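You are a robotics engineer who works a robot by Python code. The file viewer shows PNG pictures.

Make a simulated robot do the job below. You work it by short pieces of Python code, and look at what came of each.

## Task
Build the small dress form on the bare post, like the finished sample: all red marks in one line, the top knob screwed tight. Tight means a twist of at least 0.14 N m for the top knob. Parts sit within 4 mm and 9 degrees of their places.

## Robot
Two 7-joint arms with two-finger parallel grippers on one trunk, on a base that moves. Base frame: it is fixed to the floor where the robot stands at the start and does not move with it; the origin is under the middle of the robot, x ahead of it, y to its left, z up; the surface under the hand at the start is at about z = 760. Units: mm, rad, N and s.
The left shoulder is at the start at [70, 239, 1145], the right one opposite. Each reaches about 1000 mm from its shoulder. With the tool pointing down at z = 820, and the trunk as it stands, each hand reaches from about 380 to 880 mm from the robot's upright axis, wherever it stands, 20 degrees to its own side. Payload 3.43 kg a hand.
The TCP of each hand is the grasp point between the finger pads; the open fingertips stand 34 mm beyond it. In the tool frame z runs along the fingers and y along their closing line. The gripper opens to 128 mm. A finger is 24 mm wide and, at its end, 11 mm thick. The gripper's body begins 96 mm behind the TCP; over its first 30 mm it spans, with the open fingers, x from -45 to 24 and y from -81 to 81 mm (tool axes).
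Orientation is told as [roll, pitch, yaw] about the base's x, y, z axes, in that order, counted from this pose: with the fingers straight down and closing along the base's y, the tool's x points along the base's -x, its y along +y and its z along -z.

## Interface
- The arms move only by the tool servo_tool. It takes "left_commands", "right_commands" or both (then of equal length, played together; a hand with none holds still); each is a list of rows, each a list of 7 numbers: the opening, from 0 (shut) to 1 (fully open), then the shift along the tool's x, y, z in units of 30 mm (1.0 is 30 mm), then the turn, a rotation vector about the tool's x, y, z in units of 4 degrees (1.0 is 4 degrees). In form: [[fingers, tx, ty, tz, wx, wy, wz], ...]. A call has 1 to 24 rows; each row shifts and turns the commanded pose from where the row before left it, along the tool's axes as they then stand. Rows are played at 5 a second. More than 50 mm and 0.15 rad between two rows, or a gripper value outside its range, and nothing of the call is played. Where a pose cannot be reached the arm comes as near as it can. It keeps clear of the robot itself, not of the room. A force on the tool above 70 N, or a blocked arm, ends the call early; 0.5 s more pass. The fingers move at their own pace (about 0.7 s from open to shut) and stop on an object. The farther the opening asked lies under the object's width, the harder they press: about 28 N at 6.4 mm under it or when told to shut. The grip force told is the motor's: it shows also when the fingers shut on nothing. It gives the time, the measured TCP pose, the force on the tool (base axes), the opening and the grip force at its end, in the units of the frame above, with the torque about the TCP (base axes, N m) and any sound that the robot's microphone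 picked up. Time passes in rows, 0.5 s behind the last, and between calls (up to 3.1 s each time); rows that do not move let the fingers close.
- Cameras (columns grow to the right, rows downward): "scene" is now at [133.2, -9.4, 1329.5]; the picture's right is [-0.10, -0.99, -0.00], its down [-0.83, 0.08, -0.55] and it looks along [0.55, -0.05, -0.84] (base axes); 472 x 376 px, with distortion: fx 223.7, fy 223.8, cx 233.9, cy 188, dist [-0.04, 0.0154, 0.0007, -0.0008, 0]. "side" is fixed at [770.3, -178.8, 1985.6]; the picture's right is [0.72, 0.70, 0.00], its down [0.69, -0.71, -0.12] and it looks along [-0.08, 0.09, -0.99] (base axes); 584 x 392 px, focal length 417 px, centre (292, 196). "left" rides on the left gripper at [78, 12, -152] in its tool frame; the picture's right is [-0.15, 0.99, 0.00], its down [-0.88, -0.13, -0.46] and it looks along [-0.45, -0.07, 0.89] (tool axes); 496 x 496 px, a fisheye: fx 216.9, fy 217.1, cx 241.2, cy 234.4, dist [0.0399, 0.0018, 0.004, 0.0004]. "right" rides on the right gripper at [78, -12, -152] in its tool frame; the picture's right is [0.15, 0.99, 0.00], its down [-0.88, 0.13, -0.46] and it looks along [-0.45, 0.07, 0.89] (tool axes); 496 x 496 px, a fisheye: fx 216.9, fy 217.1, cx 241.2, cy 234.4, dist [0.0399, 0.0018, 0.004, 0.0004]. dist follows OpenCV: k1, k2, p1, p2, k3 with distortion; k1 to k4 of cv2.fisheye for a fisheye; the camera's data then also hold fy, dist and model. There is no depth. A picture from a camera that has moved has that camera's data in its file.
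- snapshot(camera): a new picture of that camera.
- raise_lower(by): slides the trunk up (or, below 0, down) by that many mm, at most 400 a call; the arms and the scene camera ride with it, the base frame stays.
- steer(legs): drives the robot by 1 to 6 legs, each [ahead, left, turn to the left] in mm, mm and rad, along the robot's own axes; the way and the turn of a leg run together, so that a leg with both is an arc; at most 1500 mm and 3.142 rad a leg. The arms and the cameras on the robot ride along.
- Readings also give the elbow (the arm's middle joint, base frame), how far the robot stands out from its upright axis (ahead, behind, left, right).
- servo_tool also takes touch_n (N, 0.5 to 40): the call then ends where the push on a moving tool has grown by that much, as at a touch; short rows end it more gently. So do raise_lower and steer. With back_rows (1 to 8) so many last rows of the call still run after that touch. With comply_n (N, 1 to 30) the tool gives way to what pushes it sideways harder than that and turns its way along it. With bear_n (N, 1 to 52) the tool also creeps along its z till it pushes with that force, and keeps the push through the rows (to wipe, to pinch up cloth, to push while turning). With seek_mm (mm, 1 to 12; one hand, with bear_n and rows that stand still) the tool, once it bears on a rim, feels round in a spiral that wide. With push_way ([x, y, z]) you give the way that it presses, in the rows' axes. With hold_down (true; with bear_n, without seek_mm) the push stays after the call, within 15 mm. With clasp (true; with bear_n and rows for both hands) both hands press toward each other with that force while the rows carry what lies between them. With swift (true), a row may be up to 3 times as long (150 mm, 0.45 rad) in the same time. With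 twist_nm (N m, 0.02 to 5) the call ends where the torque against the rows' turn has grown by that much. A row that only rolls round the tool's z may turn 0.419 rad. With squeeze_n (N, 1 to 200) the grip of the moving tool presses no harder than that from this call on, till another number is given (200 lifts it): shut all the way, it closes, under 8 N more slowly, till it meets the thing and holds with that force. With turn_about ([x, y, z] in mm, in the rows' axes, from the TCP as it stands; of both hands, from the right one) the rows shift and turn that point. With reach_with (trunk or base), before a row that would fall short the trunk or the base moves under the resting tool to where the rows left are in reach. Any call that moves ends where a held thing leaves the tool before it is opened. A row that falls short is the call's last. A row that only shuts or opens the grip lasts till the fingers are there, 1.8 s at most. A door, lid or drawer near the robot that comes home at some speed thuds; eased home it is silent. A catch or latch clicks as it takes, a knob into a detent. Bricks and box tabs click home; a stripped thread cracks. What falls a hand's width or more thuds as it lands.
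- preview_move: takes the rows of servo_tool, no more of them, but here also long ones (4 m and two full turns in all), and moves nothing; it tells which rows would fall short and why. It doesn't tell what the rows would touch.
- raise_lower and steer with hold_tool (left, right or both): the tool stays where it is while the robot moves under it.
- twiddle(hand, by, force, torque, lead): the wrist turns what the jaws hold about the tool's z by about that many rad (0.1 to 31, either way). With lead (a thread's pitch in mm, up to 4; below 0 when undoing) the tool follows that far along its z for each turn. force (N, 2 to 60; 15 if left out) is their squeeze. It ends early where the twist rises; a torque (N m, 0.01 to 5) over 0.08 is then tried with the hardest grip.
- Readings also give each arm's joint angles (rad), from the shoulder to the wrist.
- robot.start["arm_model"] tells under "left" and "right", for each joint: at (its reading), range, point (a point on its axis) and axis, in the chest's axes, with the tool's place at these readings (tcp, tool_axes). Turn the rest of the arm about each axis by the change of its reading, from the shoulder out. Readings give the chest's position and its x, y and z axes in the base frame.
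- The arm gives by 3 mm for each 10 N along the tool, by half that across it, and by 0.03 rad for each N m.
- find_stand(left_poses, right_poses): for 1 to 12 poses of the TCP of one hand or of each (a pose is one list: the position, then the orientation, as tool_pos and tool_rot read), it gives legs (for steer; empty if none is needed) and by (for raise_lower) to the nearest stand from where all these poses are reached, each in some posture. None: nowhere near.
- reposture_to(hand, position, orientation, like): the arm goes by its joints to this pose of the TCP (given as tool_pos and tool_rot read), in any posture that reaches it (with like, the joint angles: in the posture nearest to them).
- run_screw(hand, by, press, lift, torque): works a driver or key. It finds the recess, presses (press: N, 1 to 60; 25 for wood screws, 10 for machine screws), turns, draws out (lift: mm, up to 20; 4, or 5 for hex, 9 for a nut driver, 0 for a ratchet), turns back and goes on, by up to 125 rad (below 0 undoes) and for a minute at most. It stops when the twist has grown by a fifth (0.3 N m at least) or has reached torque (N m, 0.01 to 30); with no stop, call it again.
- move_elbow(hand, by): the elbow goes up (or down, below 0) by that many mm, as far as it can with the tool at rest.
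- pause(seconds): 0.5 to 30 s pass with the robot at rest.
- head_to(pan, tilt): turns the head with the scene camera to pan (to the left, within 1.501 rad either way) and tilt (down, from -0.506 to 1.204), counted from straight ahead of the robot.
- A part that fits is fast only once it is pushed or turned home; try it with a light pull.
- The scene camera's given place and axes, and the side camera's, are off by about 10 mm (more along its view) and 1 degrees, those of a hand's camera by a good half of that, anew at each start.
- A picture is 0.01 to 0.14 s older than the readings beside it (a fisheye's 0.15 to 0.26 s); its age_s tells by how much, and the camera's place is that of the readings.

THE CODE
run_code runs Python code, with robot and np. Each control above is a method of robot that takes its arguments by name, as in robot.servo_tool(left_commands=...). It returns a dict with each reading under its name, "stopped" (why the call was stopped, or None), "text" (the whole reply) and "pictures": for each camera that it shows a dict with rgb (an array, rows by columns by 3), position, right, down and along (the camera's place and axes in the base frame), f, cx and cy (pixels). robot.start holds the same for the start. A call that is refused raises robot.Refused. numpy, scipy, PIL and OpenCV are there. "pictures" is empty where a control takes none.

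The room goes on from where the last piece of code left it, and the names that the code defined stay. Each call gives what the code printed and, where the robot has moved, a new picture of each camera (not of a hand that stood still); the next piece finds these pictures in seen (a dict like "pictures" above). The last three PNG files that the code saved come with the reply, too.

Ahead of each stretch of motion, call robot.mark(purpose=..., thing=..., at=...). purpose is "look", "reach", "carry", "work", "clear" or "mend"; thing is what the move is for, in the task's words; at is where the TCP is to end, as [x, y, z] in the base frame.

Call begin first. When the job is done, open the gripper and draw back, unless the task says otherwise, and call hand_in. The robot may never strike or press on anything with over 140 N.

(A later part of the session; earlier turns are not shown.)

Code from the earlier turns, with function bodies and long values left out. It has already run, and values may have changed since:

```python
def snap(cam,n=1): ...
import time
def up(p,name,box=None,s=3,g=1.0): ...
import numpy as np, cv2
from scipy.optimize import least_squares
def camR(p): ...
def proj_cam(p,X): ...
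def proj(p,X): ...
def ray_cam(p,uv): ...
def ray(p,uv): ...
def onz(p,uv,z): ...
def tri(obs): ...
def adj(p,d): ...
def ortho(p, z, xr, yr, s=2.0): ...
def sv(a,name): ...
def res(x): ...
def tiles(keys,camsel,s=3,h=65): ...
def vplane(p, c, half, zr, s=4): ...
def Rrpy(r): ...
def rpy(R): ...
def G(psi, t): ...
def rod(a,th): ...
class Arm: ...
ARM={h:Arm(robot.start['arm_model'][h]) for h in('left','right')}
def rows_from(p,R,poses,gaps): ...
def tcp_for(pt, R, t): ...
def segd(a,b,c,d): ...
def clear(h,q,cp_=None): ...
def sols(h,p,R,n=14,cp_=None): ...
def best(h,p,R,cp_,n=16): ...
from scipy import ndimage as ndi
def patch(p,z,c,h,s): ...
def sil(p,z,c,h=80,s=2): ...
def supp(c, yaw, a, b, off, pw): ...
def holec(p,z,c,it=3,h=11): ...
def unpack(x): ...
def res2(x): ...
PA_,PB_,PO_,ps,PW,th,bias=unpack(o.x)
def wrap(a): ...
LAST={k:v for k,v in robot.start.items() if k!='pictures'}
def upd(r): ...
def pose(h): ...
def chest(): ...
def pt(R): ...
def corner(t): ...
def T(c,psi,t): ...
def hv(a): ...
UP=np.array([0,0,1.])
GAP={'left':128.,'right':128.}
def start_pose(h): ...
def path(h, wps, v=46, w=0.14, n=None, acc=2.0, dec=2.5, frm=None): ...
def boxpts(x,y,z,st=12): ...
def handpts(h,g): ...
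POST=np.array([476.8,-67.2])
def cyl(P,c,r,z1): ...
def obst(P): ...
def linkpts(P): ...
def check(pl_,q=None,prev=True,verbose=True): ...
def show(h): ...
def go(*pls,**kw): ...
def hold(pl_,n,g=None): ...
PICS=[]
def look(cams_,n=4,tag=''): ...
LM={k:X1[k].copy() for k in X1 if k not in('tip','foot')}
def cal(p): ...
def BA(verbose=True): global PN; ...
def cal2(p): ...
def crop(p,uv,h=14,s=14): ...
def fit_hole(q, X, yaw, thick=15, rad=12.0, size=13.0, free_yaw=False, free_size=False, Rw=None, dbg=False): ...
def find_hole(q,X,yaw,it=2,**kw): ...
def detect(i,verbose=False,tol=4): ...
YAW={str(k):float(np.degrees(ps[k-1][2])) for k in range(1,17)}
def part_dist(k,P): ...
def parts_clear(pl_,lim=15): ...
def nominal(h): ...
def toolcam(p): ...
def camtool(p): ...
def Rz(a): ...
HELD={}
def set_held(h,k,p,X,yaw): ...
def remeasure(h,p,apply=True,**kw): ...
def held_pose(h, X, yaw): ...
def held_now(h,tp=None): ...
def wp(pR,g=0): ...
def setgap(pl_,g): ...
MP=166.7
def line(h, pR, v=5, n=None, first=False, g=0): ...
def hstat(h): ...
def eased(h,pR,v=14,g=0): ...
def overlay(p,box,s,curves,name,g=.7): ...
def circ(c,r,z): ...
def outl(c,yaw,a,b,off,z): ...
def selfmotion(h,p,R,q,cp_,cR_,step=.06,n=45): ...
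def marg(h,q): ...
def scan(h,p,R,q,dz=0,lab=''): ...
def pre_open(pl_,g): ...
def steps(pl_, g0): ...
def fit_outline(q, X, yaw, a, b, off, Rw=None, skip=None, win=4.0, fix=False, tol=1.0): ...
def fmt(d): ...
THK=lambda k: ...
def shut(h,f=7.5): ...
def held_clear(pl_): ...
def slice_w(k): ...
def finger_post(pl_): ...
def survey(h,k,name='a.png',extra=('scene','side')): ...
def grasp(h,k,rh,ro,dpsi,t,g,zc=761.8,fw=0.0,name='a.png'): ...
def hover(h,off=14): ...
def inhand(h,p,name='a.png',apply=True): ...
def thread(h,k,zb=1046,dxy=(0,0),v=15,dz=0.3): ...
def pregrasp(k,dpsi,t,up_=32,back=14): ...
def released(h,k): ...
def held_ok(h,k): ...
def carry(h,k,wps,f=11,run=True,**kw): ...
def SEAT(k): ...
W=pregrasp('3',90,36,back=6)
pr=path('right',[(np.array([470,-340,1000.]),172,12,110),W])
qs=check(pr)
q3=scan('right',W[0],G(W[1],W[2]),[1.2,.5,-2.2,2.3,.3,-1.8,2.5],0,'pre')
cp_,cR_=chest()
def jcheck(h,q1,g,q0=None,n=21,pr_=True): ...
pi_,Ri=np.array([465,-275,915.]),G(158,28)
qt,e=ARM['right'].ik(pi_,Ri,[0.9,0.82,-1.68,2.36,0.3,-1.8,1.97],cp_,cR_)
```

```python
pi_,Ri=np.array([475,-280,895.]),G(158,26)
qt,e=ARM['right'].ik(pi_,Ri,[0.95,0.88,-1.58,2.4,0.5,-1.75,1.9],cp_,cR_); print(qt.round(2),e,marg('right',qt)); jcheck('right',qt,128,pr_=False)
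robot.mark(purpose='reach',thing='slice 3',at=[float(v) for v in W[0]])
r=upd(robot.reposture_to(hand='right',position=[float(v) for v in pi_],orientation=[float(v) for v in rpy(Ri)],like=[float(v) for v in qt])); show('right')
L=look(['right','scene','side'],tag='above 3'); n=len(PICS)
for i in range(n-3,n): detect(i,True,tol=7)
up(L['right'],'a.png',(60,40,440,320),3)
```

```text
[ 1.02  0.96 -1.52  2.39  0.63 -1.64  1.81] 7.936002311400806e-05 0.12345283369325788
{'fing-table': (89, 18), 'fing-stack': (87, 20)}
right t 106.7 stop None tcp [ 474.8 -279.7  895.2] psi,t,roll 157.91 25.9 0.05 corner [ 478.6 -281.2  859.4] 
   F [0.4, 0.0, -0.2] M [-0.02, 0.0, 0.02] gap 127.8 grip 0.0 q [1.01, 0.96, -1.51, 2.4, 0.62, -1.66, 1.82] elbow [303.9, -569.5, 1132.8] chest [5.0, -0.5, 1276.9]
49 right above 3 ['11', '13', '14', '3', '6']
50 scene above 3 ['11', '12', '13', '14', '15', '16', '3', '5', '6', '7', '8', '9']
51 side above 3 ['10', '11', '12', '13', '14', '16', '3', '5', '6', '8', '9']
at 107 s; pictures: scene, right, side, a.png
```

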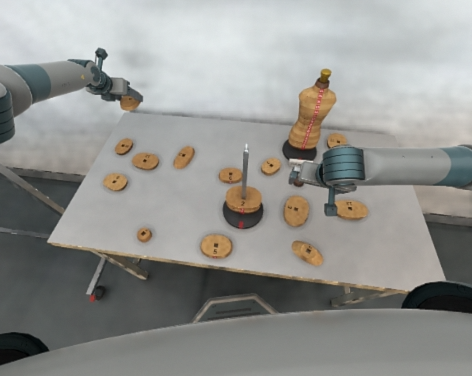

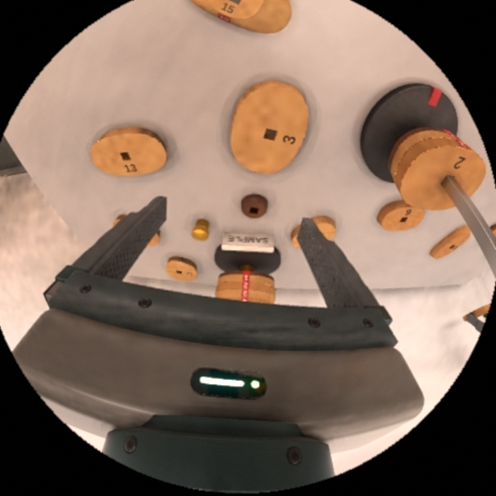

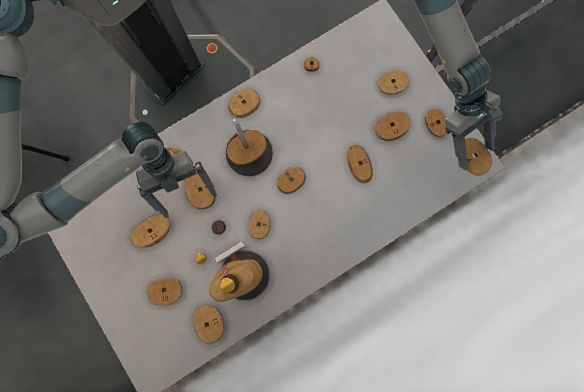

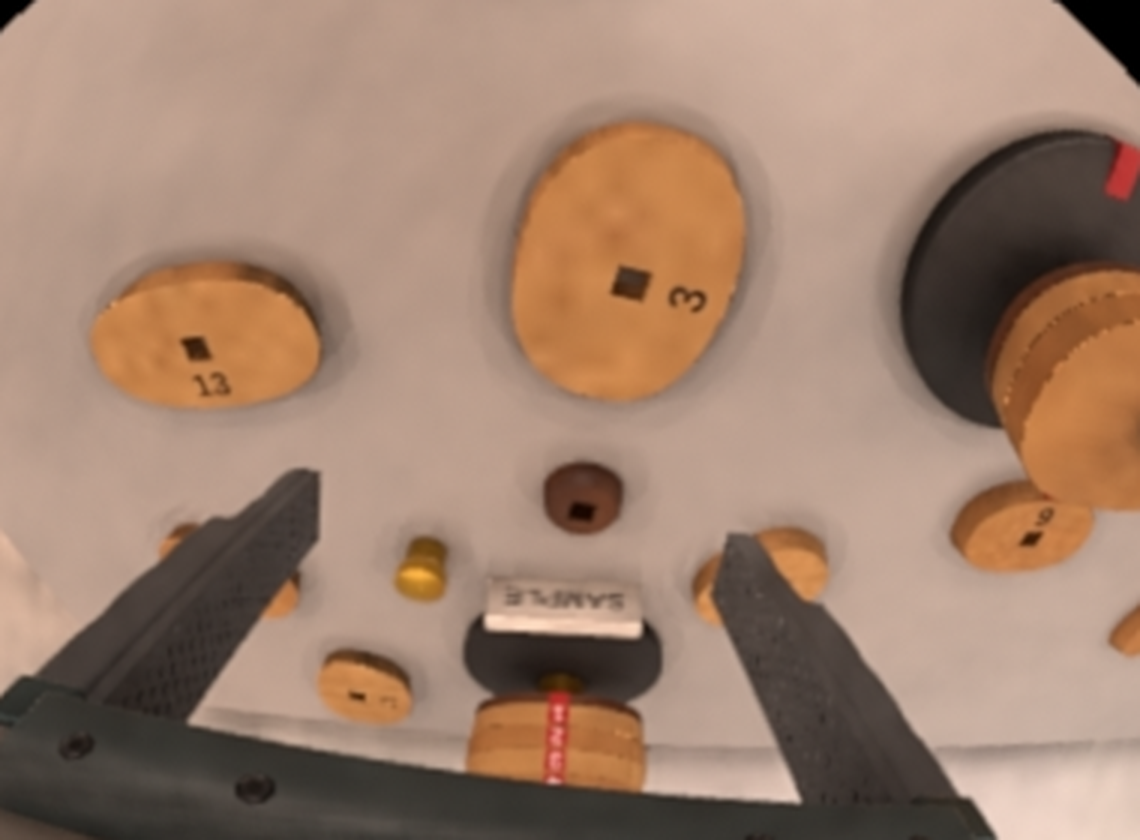

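```python
for i,p in enumerate(PICS):
    if p['cam']=='left' and p['tag'] in('pre 1','pre 2','hover plate','plate mid','hover 1','pre plate'): detect(i,True)
t0_=time.time(); BA(); print(time.time()-t0_, LM['tip'].round(1), LM['3'].round(1))
def measure(p,k,name='a.png'):
    q=cal(p); i=int(k)
    rh=find_hole(q,LM[k],YAW[k],thick=15,rad=11.5,size=12.6,free_yaw=True); print('hole',fmt(rh),'LM',LM[k].round(1))
    ro=fit_outline(q,rh['X'],YAW[k],PA_[i],PB_[i],PO_[i],win=3); print('rim',fmt(ro),'off',round((ro['C']-rh['X'])@hv(ro['yaw']),1),round((ro['C']-rh['X'])@hv(ro['yaw']+90),1),'model',round(YAW[k],1),round(PA_[i],1),round(PB_[i],1),round(PO_[i],1))
    uv=proj(q,rh['X'])[0].astype(int); overlay(q,(uv[0]-85,uv[1]-70,uv[0]+85,uv[1]+70),5,[(ro['rim'],(255,0,0))],name); return rh,ro
rh,ro=measure(L['right'],'3')
```

```text
21 left pre plate ['4', 'plate']
25 left hover plate ['10', '11', '12', '13', '14', '2', '4', '8', '9']
29 left plate mid ['1', '10', '11', '12', '13', '14', '4', '7', '8', '9']
31 left pre 1 ['1', '16', '2', '5', '6']
35 left hover 1 ['10', '11', '13', '15', '6']
38 left pre 2 ['12', '14', '2', '4', '6', '7', '8', '9']
cost 51.9 n 714 ztop 773.3
scene [-3.7  7.7  5.7] [-0.73 -0.26  0.43]
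side [-1.2  0.5 -1.9] [0.28 0.06 0.12]
left [-1.1  6.1  9.8] [-0.59 -0.05  0.12]
right [5.7 1.2 0.8] [ 0.25  0.37 -0.56]
  pic 31 left 5 [-0.4 -0.1  0.2] [-0.01  0.   -0.26]
  pic 35 left 5 [-0.1  0.3 -0.2] [-0.07 -0.01  0.07]
  pic 38 left 8 [ 0.   0.4 -0.5] [0.03 0.04 0.14]
  pic 49 right 5 [0.3 0.1 0.1] [ 0.01  0.02 -0.04]
  pic 50 scene 12 [-0.   0.1 -0. ] [-0.01  0.01 -0.  ]
  pic 51 side 11 [0. 0. 0.] [-0.  0.  0.]
15.629259824752808 [ 479.9  -65.4 1084.1] [ 456.1 -243.9  773.3]
hole {'X': [455.97, -244.28, 773.29], 'yaw': 64.68, 'size': 12.6, 'sig': 0.73, 'rel': 0.05, 'n': 306} LM [ 456.1 -243.9  773.3]
rim {'C': [454.19, -246.14, 773.29], 'yaw': 64.12, 'a': 55.22, 'b': 39.57, 'med': 0.23, 'n': 90} off -2.4 0.8 model 64.3 54.5 39.8 -1.9
at 107 s; pictures: a.png
```

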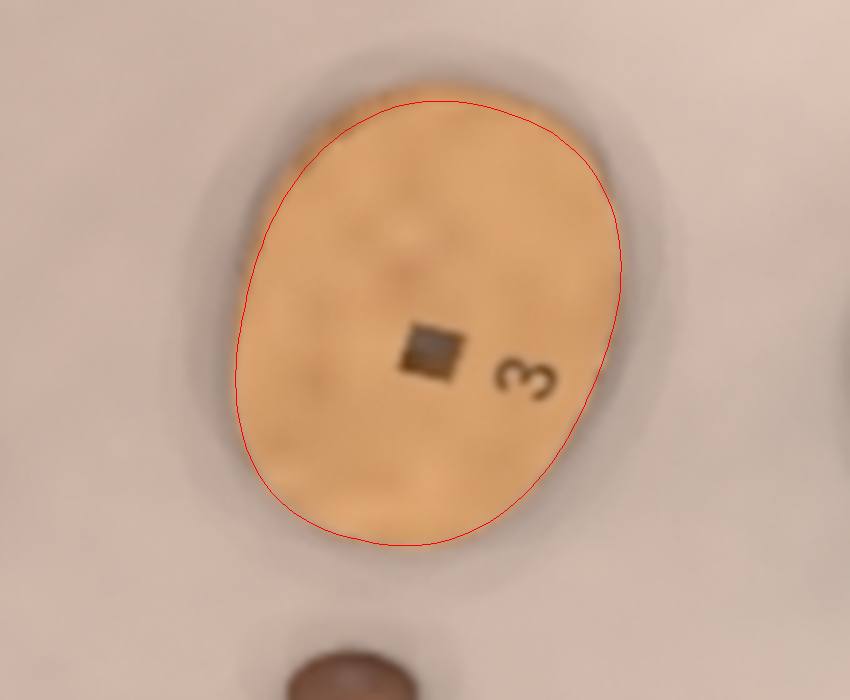

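```python
W=pregrasp('3',90,36,up_=20,back=0)
pr=setgap(path('right',[W],v=30,w=.1),104); check(pr); parts_clear(pr)
robot.mark(purpose='reach',thing='slice 3',at=[float(v) for v in W[0]-UP*17])
r=go(pr)
if r['stopped'] is None: grasp('right','3',rh,ro,90,36,104,zc=762.0,name='c.png')
```

```text
right rows 5 ikerr 0.0 q [0.82, 0.78, -1.67, 2.32, 0.19, -1.79, 2.01] | close: {'fing-stack': (44, 4), 'fing-table': (17, 4), 'body-stack': (50, 4)}
  preview: every row is in reach
  parts near: {'3': (np.float64(12.2), 4)}
right t 108.2 stop None tcp [ 445.2 -241.9  812.9] psi,t,roll 154.58 35.92 -0.05 corner [ 454.4 -246.3  778.3] 
   F [-0.6, 0.0, 0.7] M [0.0, 0.0, 0.02] gap 103.9 grip 0.1 q [0.81, 0.78, -1.66, 2.33, 0.17, -1.79, 2.0] elbow [302.2, -515.4, 1050.8] chest [5.4, 0.1, 1280.3]
   text: ["right joints allow a turn about the tool's z of: [2.618, -5.76]"]
   off aim [-0.4  0.  -0.5] [-0.01  0.09  0.28]
  parts near: {'3': (np.float64(10.4), 3)}
right t 109.4 stop None tcp [ 446.6 -243.1  797.3] psi,t,roll 154.13 35.92 -0.05 corner [ 455.8 -247.6  762.7] 
   F [0.0, 0.4, -0.4] M [0.05, -0.03, -0.02] gap 103.9 grip 0.1 q [0.78, 0.77, -1.67, 2.29, 0.15, -1.76, 2.0] elbow [302.6, -512.7, 1044.7] chest [5.3, -0.0, 1280.3]
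   text: ["right joints allow a turn about the tool's z of: [2.618, -5.76]"]
   off aim [ 1.  -1.   0.7] [-0.01  0.09  0.01]
right t 111.6 stop None tcp [ 446.3 -242.9  797.2] psi,t,roll 154.13 35.92 -0.05 corner [ 455.5 -247.4  762.6] 
   F [-0.1, 0.0, 0.2] M [0.02, 0.04, 0.0] gap 80.9 grip 6.9 q [0.79, 0.77, -1.68, 2.29, 0.16, -1.76, 2.02] elbow [299.5, -516.4, 1046.4] chest [4.7, 0.5, 1279.7]
   text: ["right joints allow a turn about the tool's z of: [2.618, -5.76]"]
hole {'X': [455.51, -245.7, 773.29], 'yaw': 65.2, 'size': 12.6, 'sig': 0.74, 'rel': 0.07, 'n': 279}
rim {'C': [453.18, -247.27, 773.29], 'yaw': 65.83, 'a': 56.29, 'b': 39.45, 'med': 0.26, 'n': 85} expected width 82.6
at 112 s; pictures: scene, right, side, c.png
```

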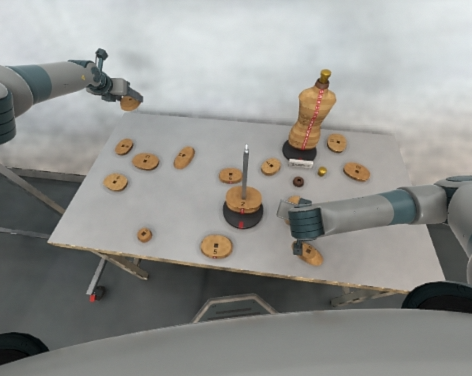

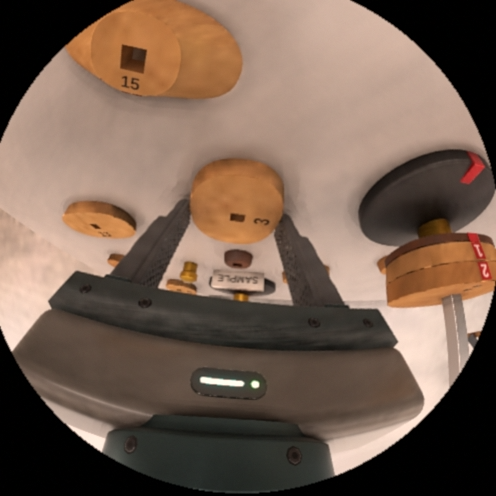

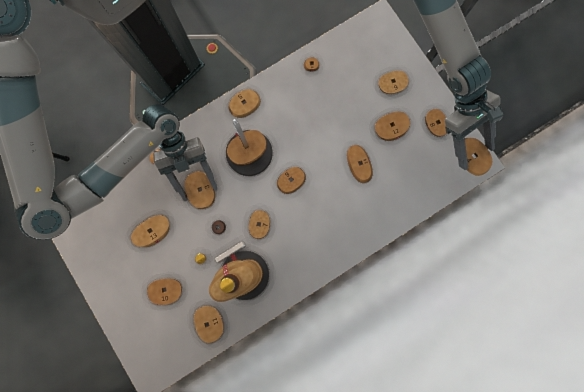

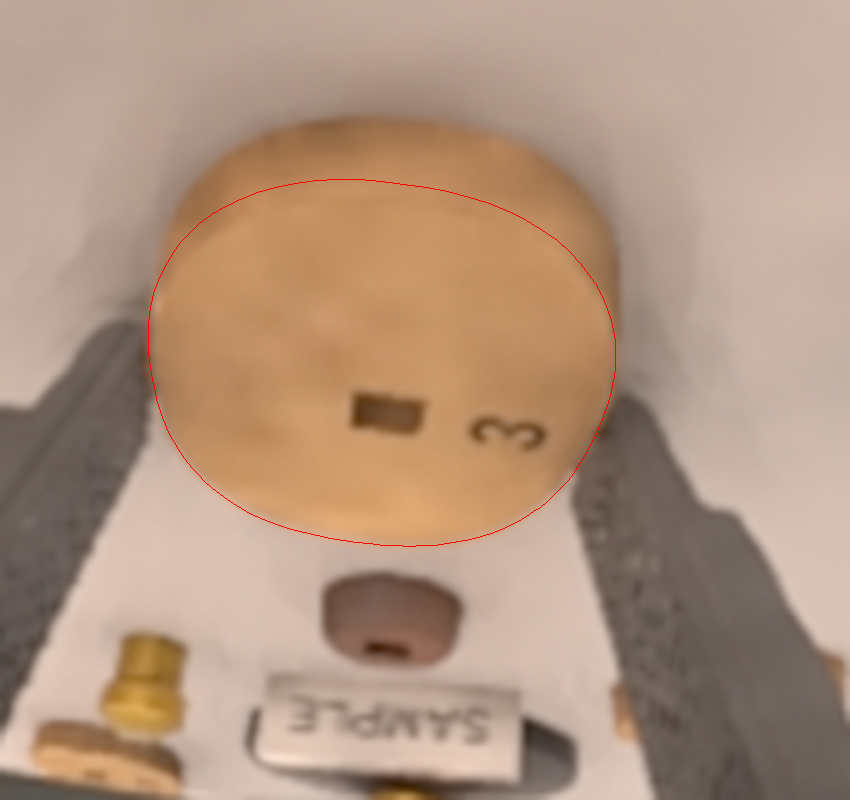

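```python
def gp(h,k): return [p for p in PICS if p['cam']==h and p['tag']=='grip '+k][-1]
def slip(h,p,name='a.png'):
    H=HELD[h]; A=[]; s=3; g=(np.arange(-60*s,60*s)+.5)/s
    U,V=np.meshgrid(g,g,indexing='ij'); P=H['X']+np.c_[U.ravel(),V.ravel(),0*U.ravel()]@H['R'].T
    for pic in(gp(h,H['k']),p):
        uv=proj(toolcam(pic),P).astype(np.float32); A.append(cv2.remap(np.asarray(pic['rgb'],np.float32),uv[:,0].reshape(U.shape),uv[:,1].reshape(U.shape),cv2.INTER_CUBIC))
    Y=[a@np.array([.3,.59,.11],np.float32) for a in A]; Y=[ndi.gaussian_filter(y,1)-ndi.gaussian_filter(y,6) for y in Y]
    b=H['ab'][1]+H['ab'][2]; m=(U>9.5)&(U<b-4.5)&(abs(V)<12)
    f=lambda x:(lambda w:(w-w.mean())/w.std()-(Y[0][m]-Y[0][m].mean())/Y[0][m].std())(ndi.map_coordinates(Y[1],[(U[m]+x[0]+60)*s-.5,(V[m]+x[1]+60)*s-.5],order=1))
    o=min([least_squares(f,x0,diff_step=None,x_scale=1) for x0 in([0.01,0.01],[.01,1.5],[.01,-1.5])],key=lambda o:o.cost)
    print('  slip of the digit',o.x.round(2),'match',round(1-np.mean(o.fun**2)/2,2))
    overlay(toolcam(p),(160,135,330,295),4,[(H['X']+outl((0,0),0,*H['ab'],0)@H['R'].T,(255,0,0)),(H['X']+np.array([[1,1,0],[1,-1,0],[-1,-1,0],[-1,1,0],[1,1,0]])*6.3@H['R'].T,(0,0,255))],name); return o.x
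def carry(h,k,wps,f=11,run=True,also=None,**kw):
    g=LAST[h+'_finger_gap']; GAP[h]=g; hov=hover(h)
    pc=path(h,[(p,a,b,g) for p,a,b in wps]+[wp(hov,g)],**dict(dict(v=44),**kw)); qs=check(pc,prev=False); held_clear(pc); parts_clear(pc); setgap(pc,0)
    pv=robot.preview_move(**{h+'_commands':pc['rows']})['text']; print('  preview:',pv,'| min |q6|',np.abs(np.array(qs)[:,5]).min().round(2),'margin',round(min(marg(h,q) for q in qs),2))
    seat=held_pose(h,np.r_[POST,(SEAT(k) if k.isdigit() else SEAT(17))+HELD[h]['th']],MP)
    dn=dict(h=h,poses=[(hov[0]+(seat[0]-hov[0])*u,hov[1]) for u in np.linspace(0,1,12)],gaps=[g]*12,rows=[]); q2=check(dn,q=qs[-1],prev=False); print('  down: min |q6|',np.abs(np.array(q2)[:,5]).min().round(2))
    if not run or pv!='every row is in reach': return None
    robot.mark(purpose='carry',thing='slice '+k if k.isdigit() else 'brown '+k,at=[float(v) for v in seat[0]])
    r=go(*([pc]+([also] if also else [])),squeeze_n=f); hstat(h)
    L=look([h,'scene','side'],tag='hover '+k); d=slip(h,L[h]) if k.isdigit() else None; return L,d
H=HELD['right']; H['R']=H['R']@Rz(64.6-65.83); H['ab']=(55,39.6,-2.3)
hov=hover('right'); p0,R_=pose('right'); psi0,t0=pt(R_)
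wps3=[(p0+np.array([18,-10,55]),psi0+8,t0),(np.array([510,-235,1020.]),210,t0),(hov[0]+np.array([-8,-80,12]),245,t0)]
carry('right','3',wps3,run=False)
pl,Rl=pose('left'); GAP['left']=78
pw=setgap(path('left',[(np.array([770,290,1020.]),315,-40,78),(np.array([600,190,1110.]),280,-40,78)],v=36),0); qs=check(pw,prev=False); print(np.abs(np.array(qs)[:,5]).min())
```

```text
right rows 16 ikerr 0.0001 q [1.66, 0.86, -1.53, 2.3, 1.6, -0.99, 0.15] | close: {'fing-stack': (59, 0), 'fing-table': (16, 0), 'body-stack': (51, 0), 'fing-post': (38, 15)}
  held near: {'table': (12, 0), 'post': (13, 15)}
  parts near: {}
  preview: every row is in reach | min |q6| 0.99 margin 0.04
right rows 0 ikerr 0.0001 q [1.21, 0.81, -1.74, 2.15, 1.04, -0.73, 0.12] | close: {'fing-post': (31, 11), 'body-post': (23, 11), 'fing-stack': (4, 11)}
  down: min |q6| 0.73
left rows 14 ikerr 0.0001 q [1.82, 0.96, -1.88, 1.87, -1.03, 0.85, -0.72] | close: {}
0.4376319193685249
at 112 s; pictures: scene, side
```

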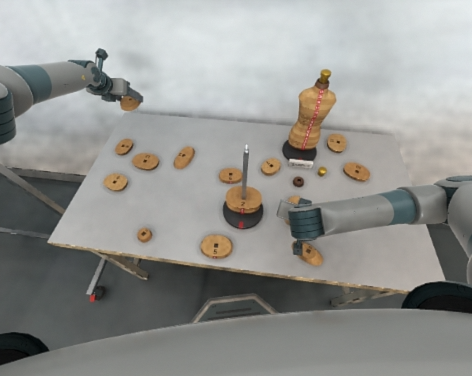

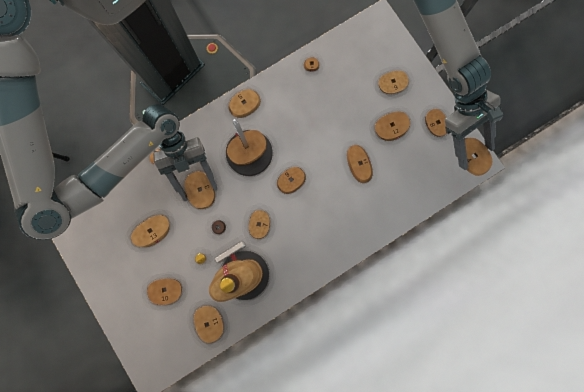

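```python
wps3=[(p0+np.array([22,-8,55]),psi0+8,t0),(np.array([540,-215,1020.]),212,t0),(hov[0]+np.array([6,-80,12]),246,t0)]
L,d=carry('right','3',wps3,also=pw)
up(L['scene'],'b.png',(200,100,310,200),8,.7); up(L['right'],'c.png',(160,60,330,260),5,.7)
Xh=held_now('right',camtool(L['right']))[0]; print(Xh, held_now('right')[0])
print(fmt(find_hole(cal(L['side']),Xh,MP,thick=15,rad=11.5,size=12.6)))
```

```text
right rows 16 ikerr 0.0001 q [1.67, 0.86, -1.54, 2.3, 1.61, -0.99, 0.15] | close: {'fing-stack': (58, 0), 'fing-table': (16, 0), 'body-stack': (50, 0), 'fing-post': (37, 14)}
  held near: {'table': (12, 0), 'post': (13, 15)}
  parts near: {}
  preview: every row is in reach | min |q6| 0.99 margin 0.09
right rows 0 ikerr 0.0001 q [1.22, 0.81, -1.75, 2.15, 1.04, -0.73, 0.13] | close: {'fing-post': (31, 11), 'body-post': (23, 11), 'fing-stack': (4, 11)}
  down: min |q6| 0.73
right t 115.7 stop None tcp [ 480.2  -75.3 1135.7] psi,t,roll 255.7 35.64 -0.14 corner [ 482.8  -65.6 1101.1] 
   F [-0.5, 0.0, 0.2] M [0.02, 0.01, 0.0] gap 80.5 grip 10.7 q [1.66, 0.85, -1.51, 2.32, 1.6, -1.01, 0.18] elbow [372.2, -538.4, 1309.1] chest [5.1, 0.6, 1278.5]
   text: ["left joints allow a turn about the tool's z of: [2.443, -4.189]", "right joints allow a turn about the tool's z of: [2.793, -3.142]"]
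   off aim [ 0.6  0.4 -1.3] [-0.27 -0.08 -0.42]
left t 115.7 stop None tcp [ 598.4  193.1 1109.3] psi,t,roll 279.92 -40.39 0.0 corner [ 600.6  180.4 1075.6] 
   F [-0.5, 0.0, -0.9] M [0.01, -0.01, 0.01] gap 77.8 grip 10.3 q [1.83, 0.98, -1.89, 1.89, -1.03, 0.84, -0.72] elbow [327.7, 576.9, 1333.8] chest [5.1, 0.6, 1278.5]
   text: ["left joints allow a turn about the tool's z of: [2.443, -4.189]", "right joints allow a turn about the tool's z of: [2.793, -3.142]"]
   off aim [-1.6  3.1 -0.7] [-0.39 -0.07 -0.08]
   hole-post [0.7 0.2] bottom z 1097.1 yaw 166.3 lean [-0.08  0.28]
  slip of the digit [-0.01  0.33] match 0.97
[ 479.58331126  -64.33863823 1112.76101432] [ 480.58282337  -65.05597523 1112.11331837]
{'X': [478.97, -65.58, 1112.76], 'yaw': 166.7, 'size': 12.6, 'sig': 0.4, 'rel': 0.11, 'n': 86}
at 116 s; pictures: scene, right, left, side, a.png, b.png, c.png
```

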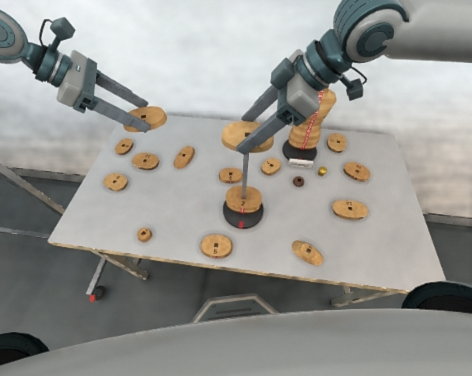

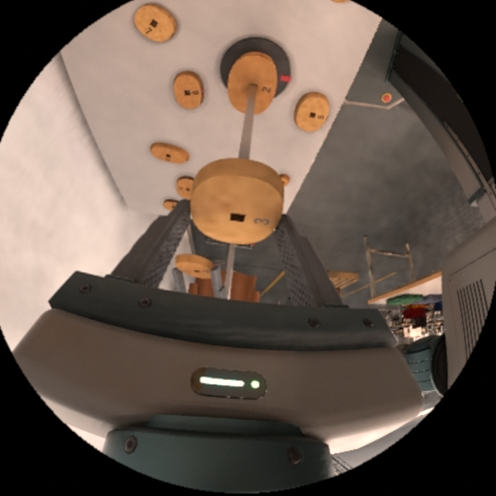

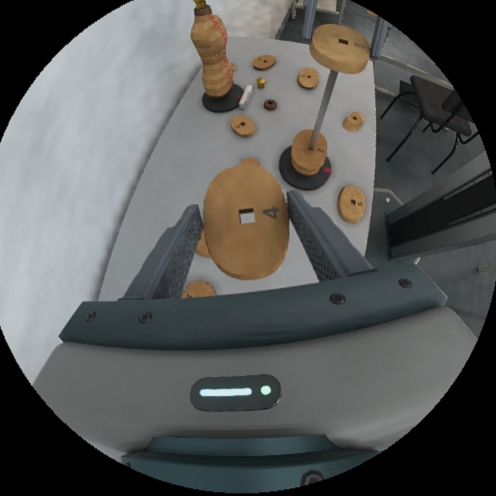

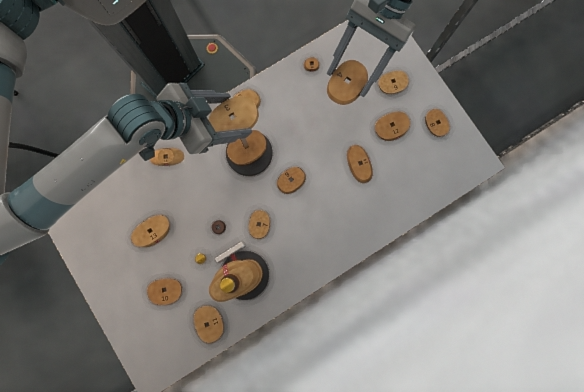

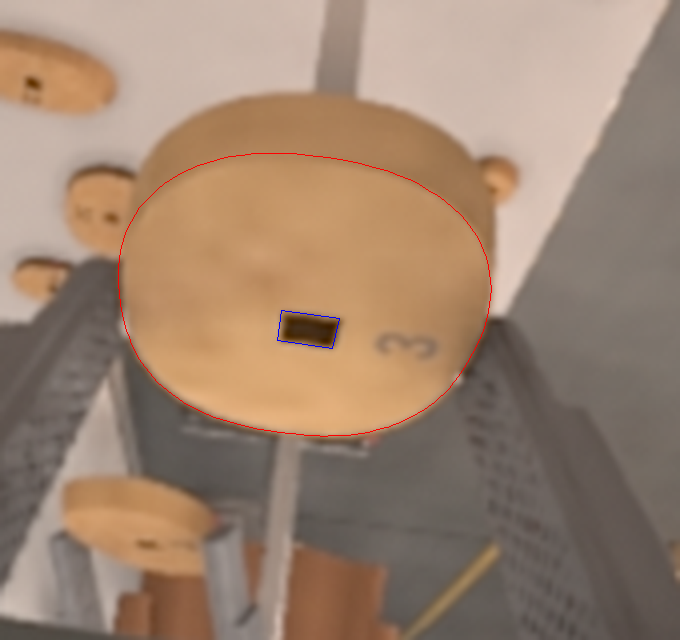

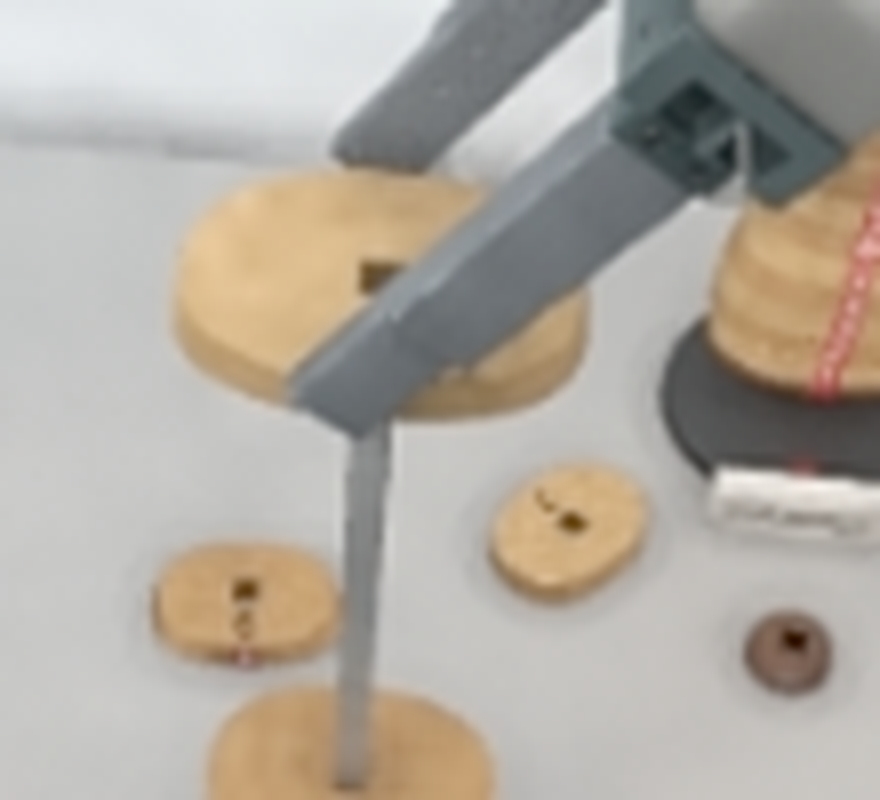

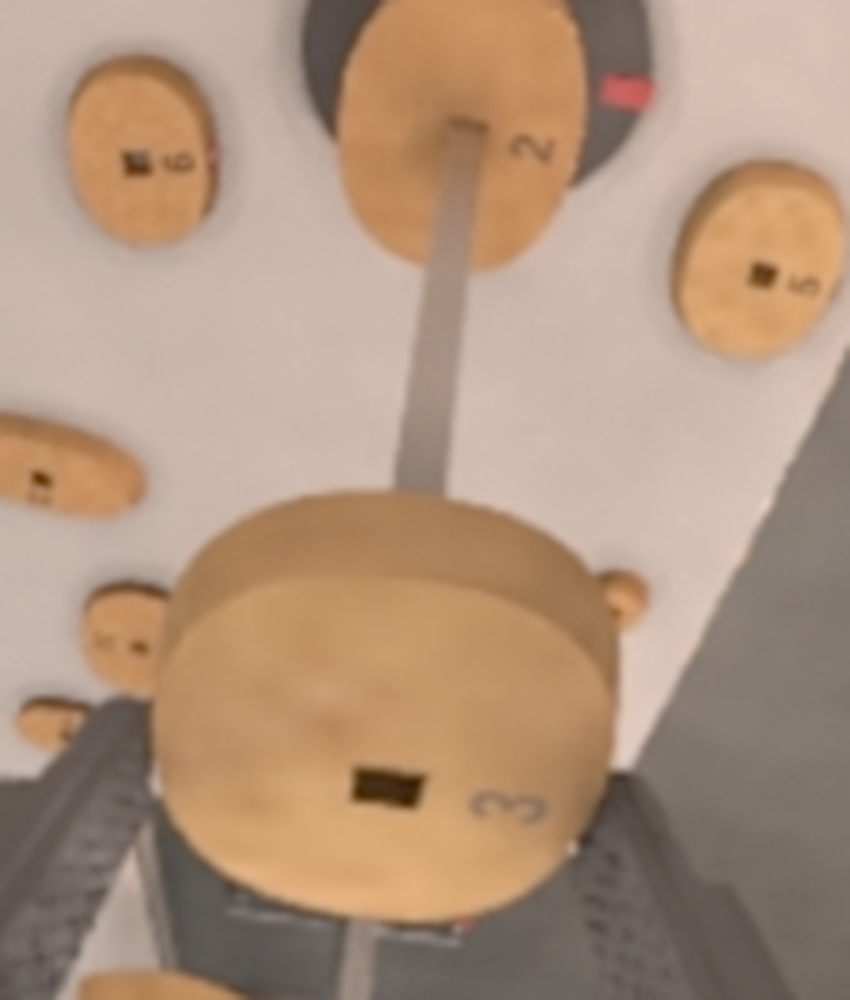

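```python
ok=thread('right','3',dxy=(.7,0),dz=.3)
L=look(['right'],tag='seat 3'); d=slip('right',L['right'])
```

```text
right t 118.4 stop None tcp [ 479.9  -74.8 1084.7] psi,t,roll 256.14 36.1 -0.09 corner [ 482.4  -64.8 1050.2] 
   F [2.1, 0.7, -0.1] M [0.0, -0.06, -0.03] gap 80.5 grip 10.0 q [1.56, 0.86, -1.55, 2.33, 1.46, -0.96, 0.17] elbow [376.3, -542.8, 1272.7] chest [5.6, 0.3, 1278.5]
   text: ["right joints allow a turn about the tool's z of: [2.793, -3.142]"]
   off aim [-0.4  0.9  0.2] [ 0.18 -0.15  0.01]
   hole-post [0.3 0.9] bottom z 1046.2 yaw 166.7 lean [-0.15 -0.18]
right t 122.1 stop None tcp [480.7 -76.3 887.8] psi,t,roll 256.23 36.21 -0.05 corner [483.2 -66.2 853.3] 
   F [1.8, -0.8, 1.5] M [-0.01, -0.1, -0.05] gap 80.5 grip 10.4 q [1.17, 0.82, -1.68, 2.17, 1.04, -0.77, 0.11] elbow [358.3, -532.2, 1151.2] chest [5.4, 0.5, 1278.5]
   text: ["right joints allow a turn about the tool's z of: [3.84, -4.189]"]
   off aim [ 0.4 -0.6  1.7] [ 0.3  -0.13  0.1 ]
   hole-post [ 1.1 -0.5] bottom z 849.3 yaw 166.8 lean [-0.13 -0.3 ]
  slip of the digit [-0.07  0.46] match 0.96
at 122 s; pictures: scene, right, side, a.png
```

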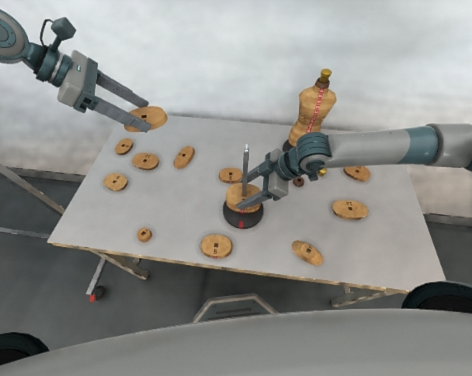

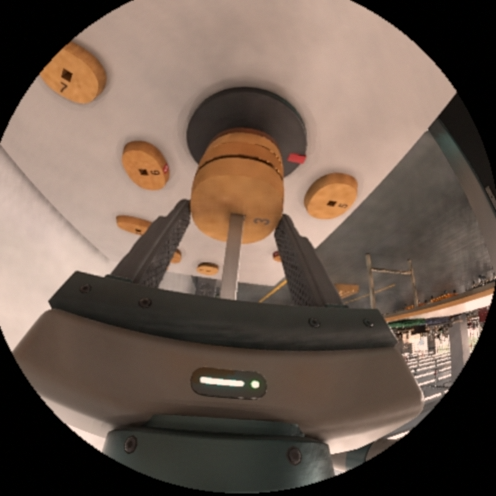

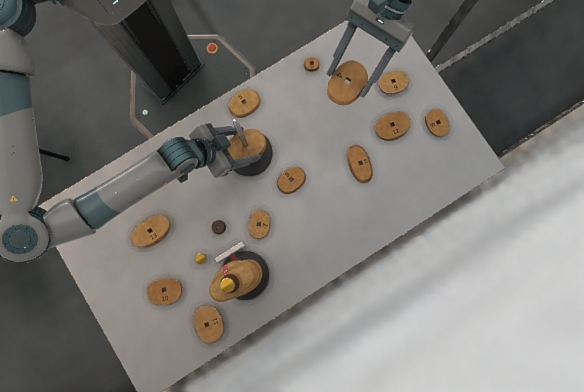

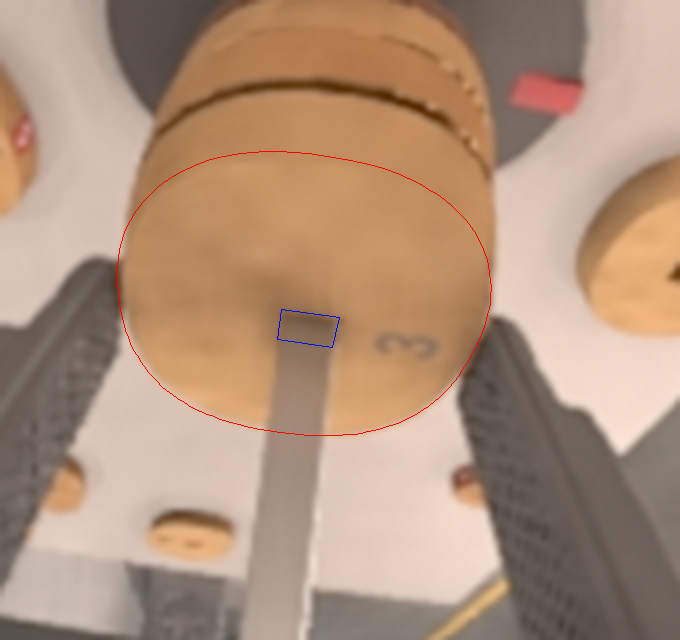

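```python
def SEAT(k): return 816.0+15.0*(int(k)-1)
def lead(pl_,rows,g):
    p0,R_=start_pose(pl_['h'])
    for r_ in rows[::-1]: pl_['rows'].insert(0,r_); pl_['poses'].insert(0,(p0,R_)); pl_['gaps'].insert(0,r_[0]*128)
    return pl_
p0,R_=pose('right'); psi0,t0=pt(R_); released('right','3'); GAP['right']=104
dn=R_.T@np.array([0,0,-2.5])/30
prt=setgap(path('right',[(p0+hv(256)*55+UP*28,psi0,t0-2,104),(np.array([480,-270,985.]),265,15,104)],v=36,frm=(p0-UP*2.5,R_)),104)
lead(prt,[[0,*map(float,dn),0,0,0],[0,0,0,0,0,0,0],[104/128,0,0,0,0,0,0]],104); check(prt,prev=False); finger_post(dict(prt,poses=prt['poses'][2:],gaps=prt['gaps'][2:]))
hov=hover('left'); GAP['left']=78
pc=setgap(path('left',[(hov[0]+np.array([30,90,10]),262,-40,78),wp(hov,78)],v=30),0); lead(pc,[[0]*7]*2,0); held_clear(pc); check(pc,prev=False)
robot.mark(purpose='carry',thing='slice 4',at=[float(v) for v in held_pose('left',np.r_[POST,SEAT(4)+15],MP)[0]])
r=go(prt,pc); hstat('left')
L=look(['left','side'],tag='hover 4'); d=slip('left',L['left'])
```

```text
right rows 11 ikerr 0.0001 q [1.53, 1.11, -1.73, 2.18, 1.56, -1.18, -0.44] | close: {'fing-post': (-5, 0), 'fing-stack': (-8, 0), 'body-post': (24, 2)}
[(24, -8), (36, -3), (48, 14), (62, 40), (86, 67), (116, 96), (149, 129), (171, 151), (179, 159)]
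  held near: {'post': (13, 11)}
left rows 13 ikerr 0.0 q [1.87, 0.5, -1.84, 2.01, -1.05, 0.72, -0.52] | close: {'fing-post': (14, 12), 'fing-other': (53, 12)}
right t 126.0 stop None tcp [ 479.5 -269.1  986.3] psi,t,roll 264.88 14.67 0.11 corner [ 479.2 -272.1  950.4] 
   F [-0.6, 0.4, 0.4] M [-0.01, 0.02, -0.01] gap 103.6 grip 0.0 q [1.51, 1.11, -1.69, 2.19, 1.55, -1.21, -0.42] elbow [289.6, -607.9, 1264.8] chest [5.0, -2.2, 1280.1]
   text: ["left joints allow a turn about the tool's z of: [2.618, -4.887]", "right joints allow a turn about the tool's z of: [3.316, -2.443]"]
   off aim [-0.5  0.9  1.3] [-0.32  0.14 -0.12]
left t 126.0 stop None tcp [ 485.8  -50.8 1134.4] psi,t,roll 257.09 -39.88 0.18 corner [ 482.9  -63.  1100.6] 
   F [-1.1, -0.5, -0.4] M [0.03, 0.0, 0.0] gap 77.8 grip 10.2 q [1.85, 0.52, -1.82, 2.02, -1.07, 0.73, -0.51] elbow [443.7, 423.1, 1377.6] chest [5.0, -2.2, 1280.1]
   text: ["left joints allow a turn about the tool's z of: [2.618, -4.887]", "right joints allow a turn about the tool's z of: [3.316, -2.443]"]
   off aim [ 0.4  1.2 -2.1] [ 0.11  0.16 -0.13]
   hole-post [0.3 1.3] bottom z 1096.4 yaw 166.6 lean [ 0.36 -0.15]
  slip of the digit [-0.02 -0.02] match 0.98
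at 126 s; pictures: scene, right, left, side, a.png
```

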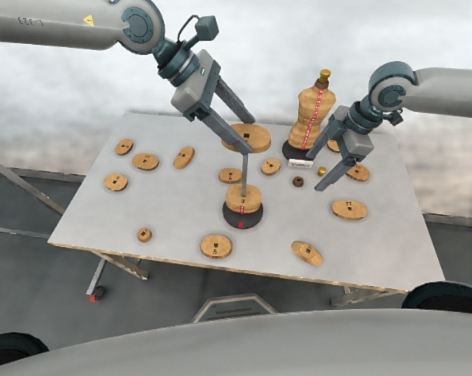

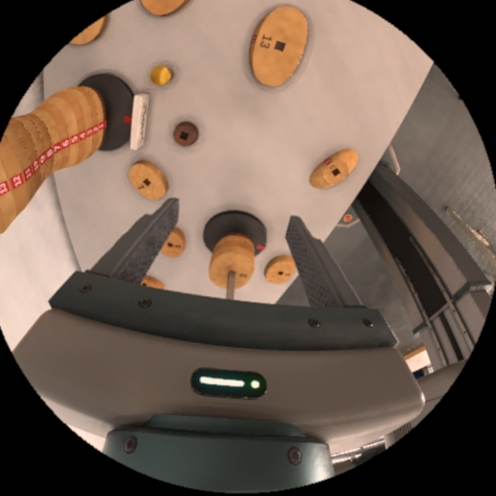

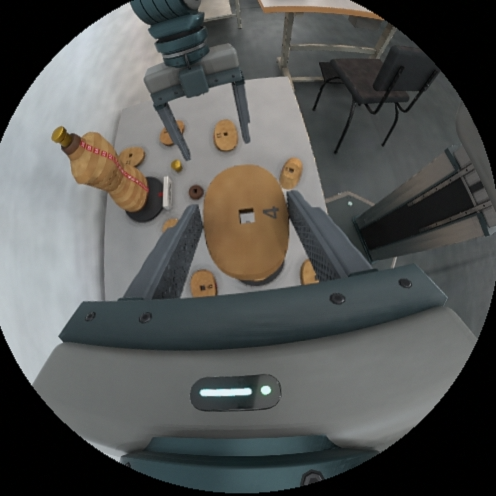

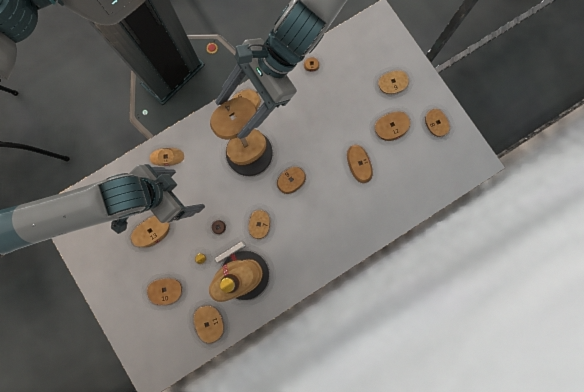

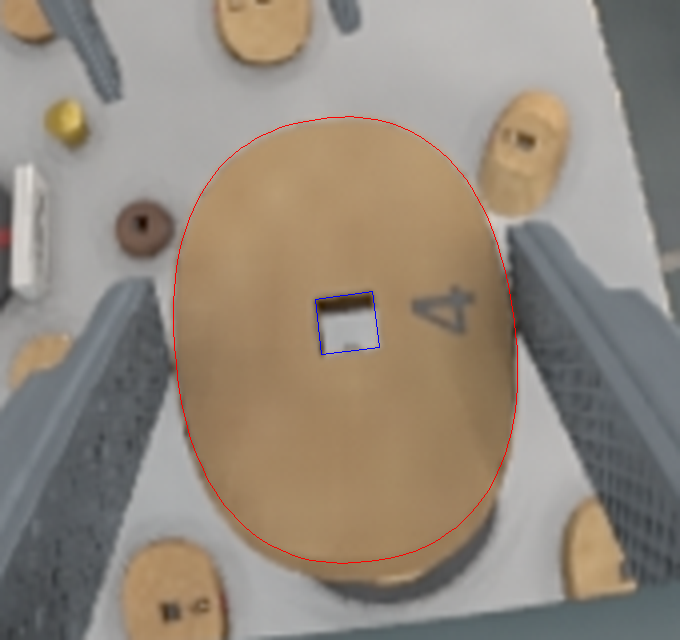

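```python
pd=eased('left',held_pose('left',np.r_[POST,SEAT(4)+15],MP),v=20); qs=np.array(check(pd,prev=False)); print(qs[::3].round(2))
if np.abs(qs[:,5]).min()>.2:
    ok=thread('left','4',dxy=(.3,0),dz=-.5)
    L=look(['left'],tag='seat 4'); d=slip('left',L['left'])
```

```text
left rows 14 ikerr 0.0 q [1.51, 0.43, -2.06, 1.88, -1.39, 0.45, -0.58] | close: {'fing-post': (-5, 4), 'body-post': (50, 13), 'cam-post': (22, 13), 'fing-stack': (4, 13)}
[[ 1.84  0.51 -1.83  2.01 -1.07  0.72 -0.52]
 [ 1.77  0.5  -1.9   2.01 -1.16  0.65 -0.52]
 [ 1.69  0.48 -1.97  1.99 -1.26  0.57 -0.53]
 [ 1.6   0.45 -2.02  1.94 -1.34  0.51 -0.55]
 [ 1.52  0.43 -2.06  1.88 -1.39  0.46 -0.58]]
left t 128.6 stop None tcp [ 485.8  -52.8 1084.5] psi,t,roll 257.17 -39.82 -0.26 corner [ 483.2  -65.1 1050.7] 
   F [-0.4, 0.1, -1.6] M [0.0, 0.0, -0.01] gap 77.8 grip 10.6 q [1.8, 0.5, -1.9, 2.03, -1.15, 0.65, -0.51] elbow [450.8, 419.6, 1358.4] chest [5.1, -2.3, 1279.9]
   text: ["left joints allow a turn about the tool's z of: [2.618, -4.887]"]
   off aim [ 0.1 -0.8  0.5] [ 0.11 -0.08 -0.05]
   hole-post [ 0.5 -0.7] bottom z 1046.4 yaw 166.7 lean [-0.08 -0.11]
left t 132.1 stop None tcp [485.8 -51.5 899.8] psi,t,roll 257.55 -39.99 -0.18 corner [483.2 -63.9 866. ] 
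   F [-0.3, -1.2, -0.1] M [-0.03, 0.04, 0.02] gap 77.8 grip 10.4 q [1.5, 0.44, -2.05, 1.89, -1.44, 0.46, -0.54] elbow [468.4, 393.8, 1238.1] chest [5.1, -2.5, 1279.9]
   text: ["left joints allow a turn about the tool's z of: [2.443, -5.411]"]
   off aim [0.1 0.5 1.3] [-0.04  0.04  0.34]
   hole-post [0.5 0.5] bottom z 861.8 yaw 167.0 lean [0.04 0.04]
  slip of the digit [-0.05 -0.02] match 0.96
at 132 s; pictures: scene, left, side, a.png
```

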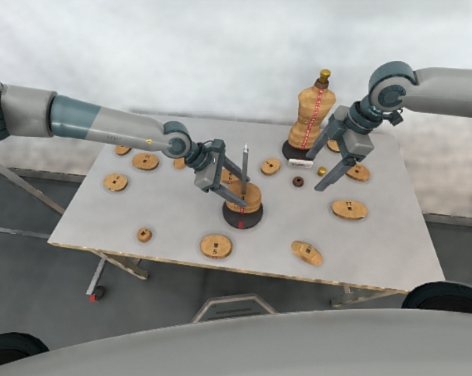

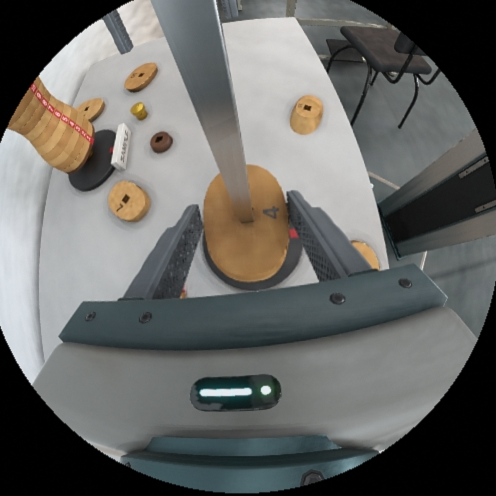

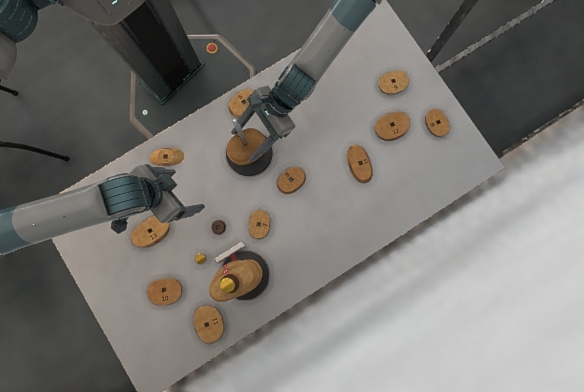

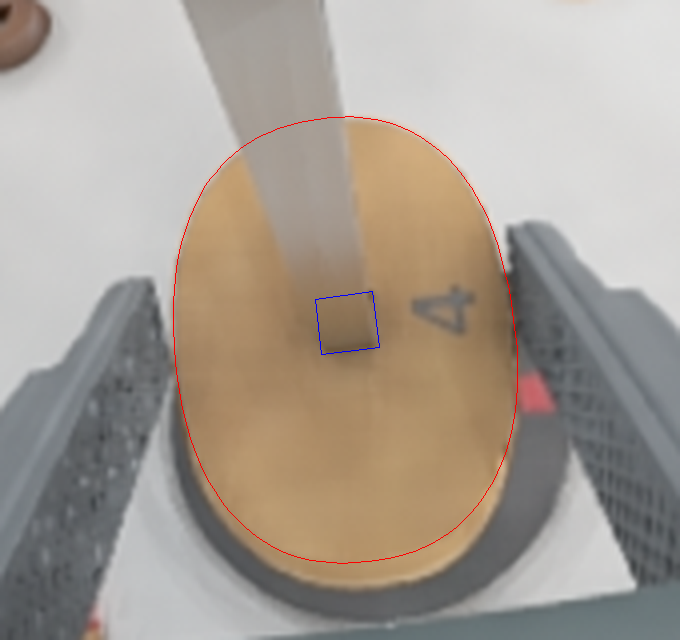

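```python
def leave(h,k,wps,g0,nxt,force=False,**kw):
    released(h,k); GAP[h]=g0
    pr=path(h,wps,**kw); steps(pr,g0); pre_open(pr,g0)
    qs=np.array(check(pr,prev=False)); parts_clear(pr); pv=robot.preview_move(**{h+'_commands':pr['rows']})['text']
    cl=[]
    for (p,R),g in zip(pr['poses'],pr['gaps']):
        o=obst(p+np.vstack(list(handpts(h,g).values()))@R.T); cl.append((round(o['post']),round(o['stack']),round(o['sample'])))
    cl=np.array(cl); m6=np.abs(qs[:,5]).min(); print(' ',pv,'min q6',m6.round(2),'post',cl[:,0].tolist(),'stack',cl[:,1].tolist(),'sample',cl[:,2].min())
    if not force and (pv!='every row is in reach' or m6<.18 or cl[:,0].min()<8 or cl[3:,1].min()<10 or cl[:,2].min()<15): print('NOT RUN'); print(qs.round(2)); return False
    robot.mark(purpose='reach',thing='slice '+nxt if nxt.isdigit() else nxt,at=[float(v) for v in wps[-1][0]])
    r=go(pr); return r['stopped'] is None
p0,R_=pose('left'); psi0,t0=pt(R_); W=pregrasp('5',90,-39)
if leave('left','4',[(p0+hv(77)*48+UP*24,psi0,t0+2,98),(T([420,45,865],258,-33),258,-33,98),W],98,'5',v=38): L,rh,ro=survey('left','5',extra=())
```

```text
left rows 10 ikerr 0.0001 q [1.36, 0.69, -2.22, 2.16, -2.09, 0.39, -0.17] | close: {'fing-post': (36, 1), 'fing-stack': (-10, 0), 'body-post': (51, 0), 'cam-post': (23, 0), 'fing-table': (29, 9)}
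  parts near: {}
  every row is in reach min q6 0.39 post [23, 36, 42, 56, 60, 69, 78, 87, 93, 95] stack [-10, -3, 12, 22, 19, 19, 27, 37, 42, 43] sample 238
left t 135.7 stop None tcp [366.1  60.7 824.1] psi,t,roll 258.24 -38.96 -0.04 corner [363.7  48.9 790.1] 
   F [0.1, 0.2, 0.0] M [0.0, -0.02, -0.01] gap 97.7 grip 0.1 q [1.34, 0.71, -2.18, 2.17, -2.08, 0.42, -0.19] elbow [398.3, 498.4, 1182.3] chest [4.5, -1.7, 1279.6]
   text: ["left joints allow a turn about the tool's z of: [3.665, -3.665]"]
   off aim [-0.   1.1 -0.7] [ 0.03 -0.05 -0.15]
hole {'X': [361.37, 33.59, 773.31], 'yaw': 167.79, 'size': 12.6, 'sig': 0.59, 'rel': 0.08, 'n': 390} LM [360.7  34.1 773.3]
rim {'C': [361.55, 33.51, 773.31], 'yaw': 167.26, 'a': 45.9, 'b': 33.82, 'med': 0.19, 'n': 90} off -0.2 0.0 model 168.4 45.3 33.4 -0.1
at 136 s; pictures: scene, left, side, a.png
```

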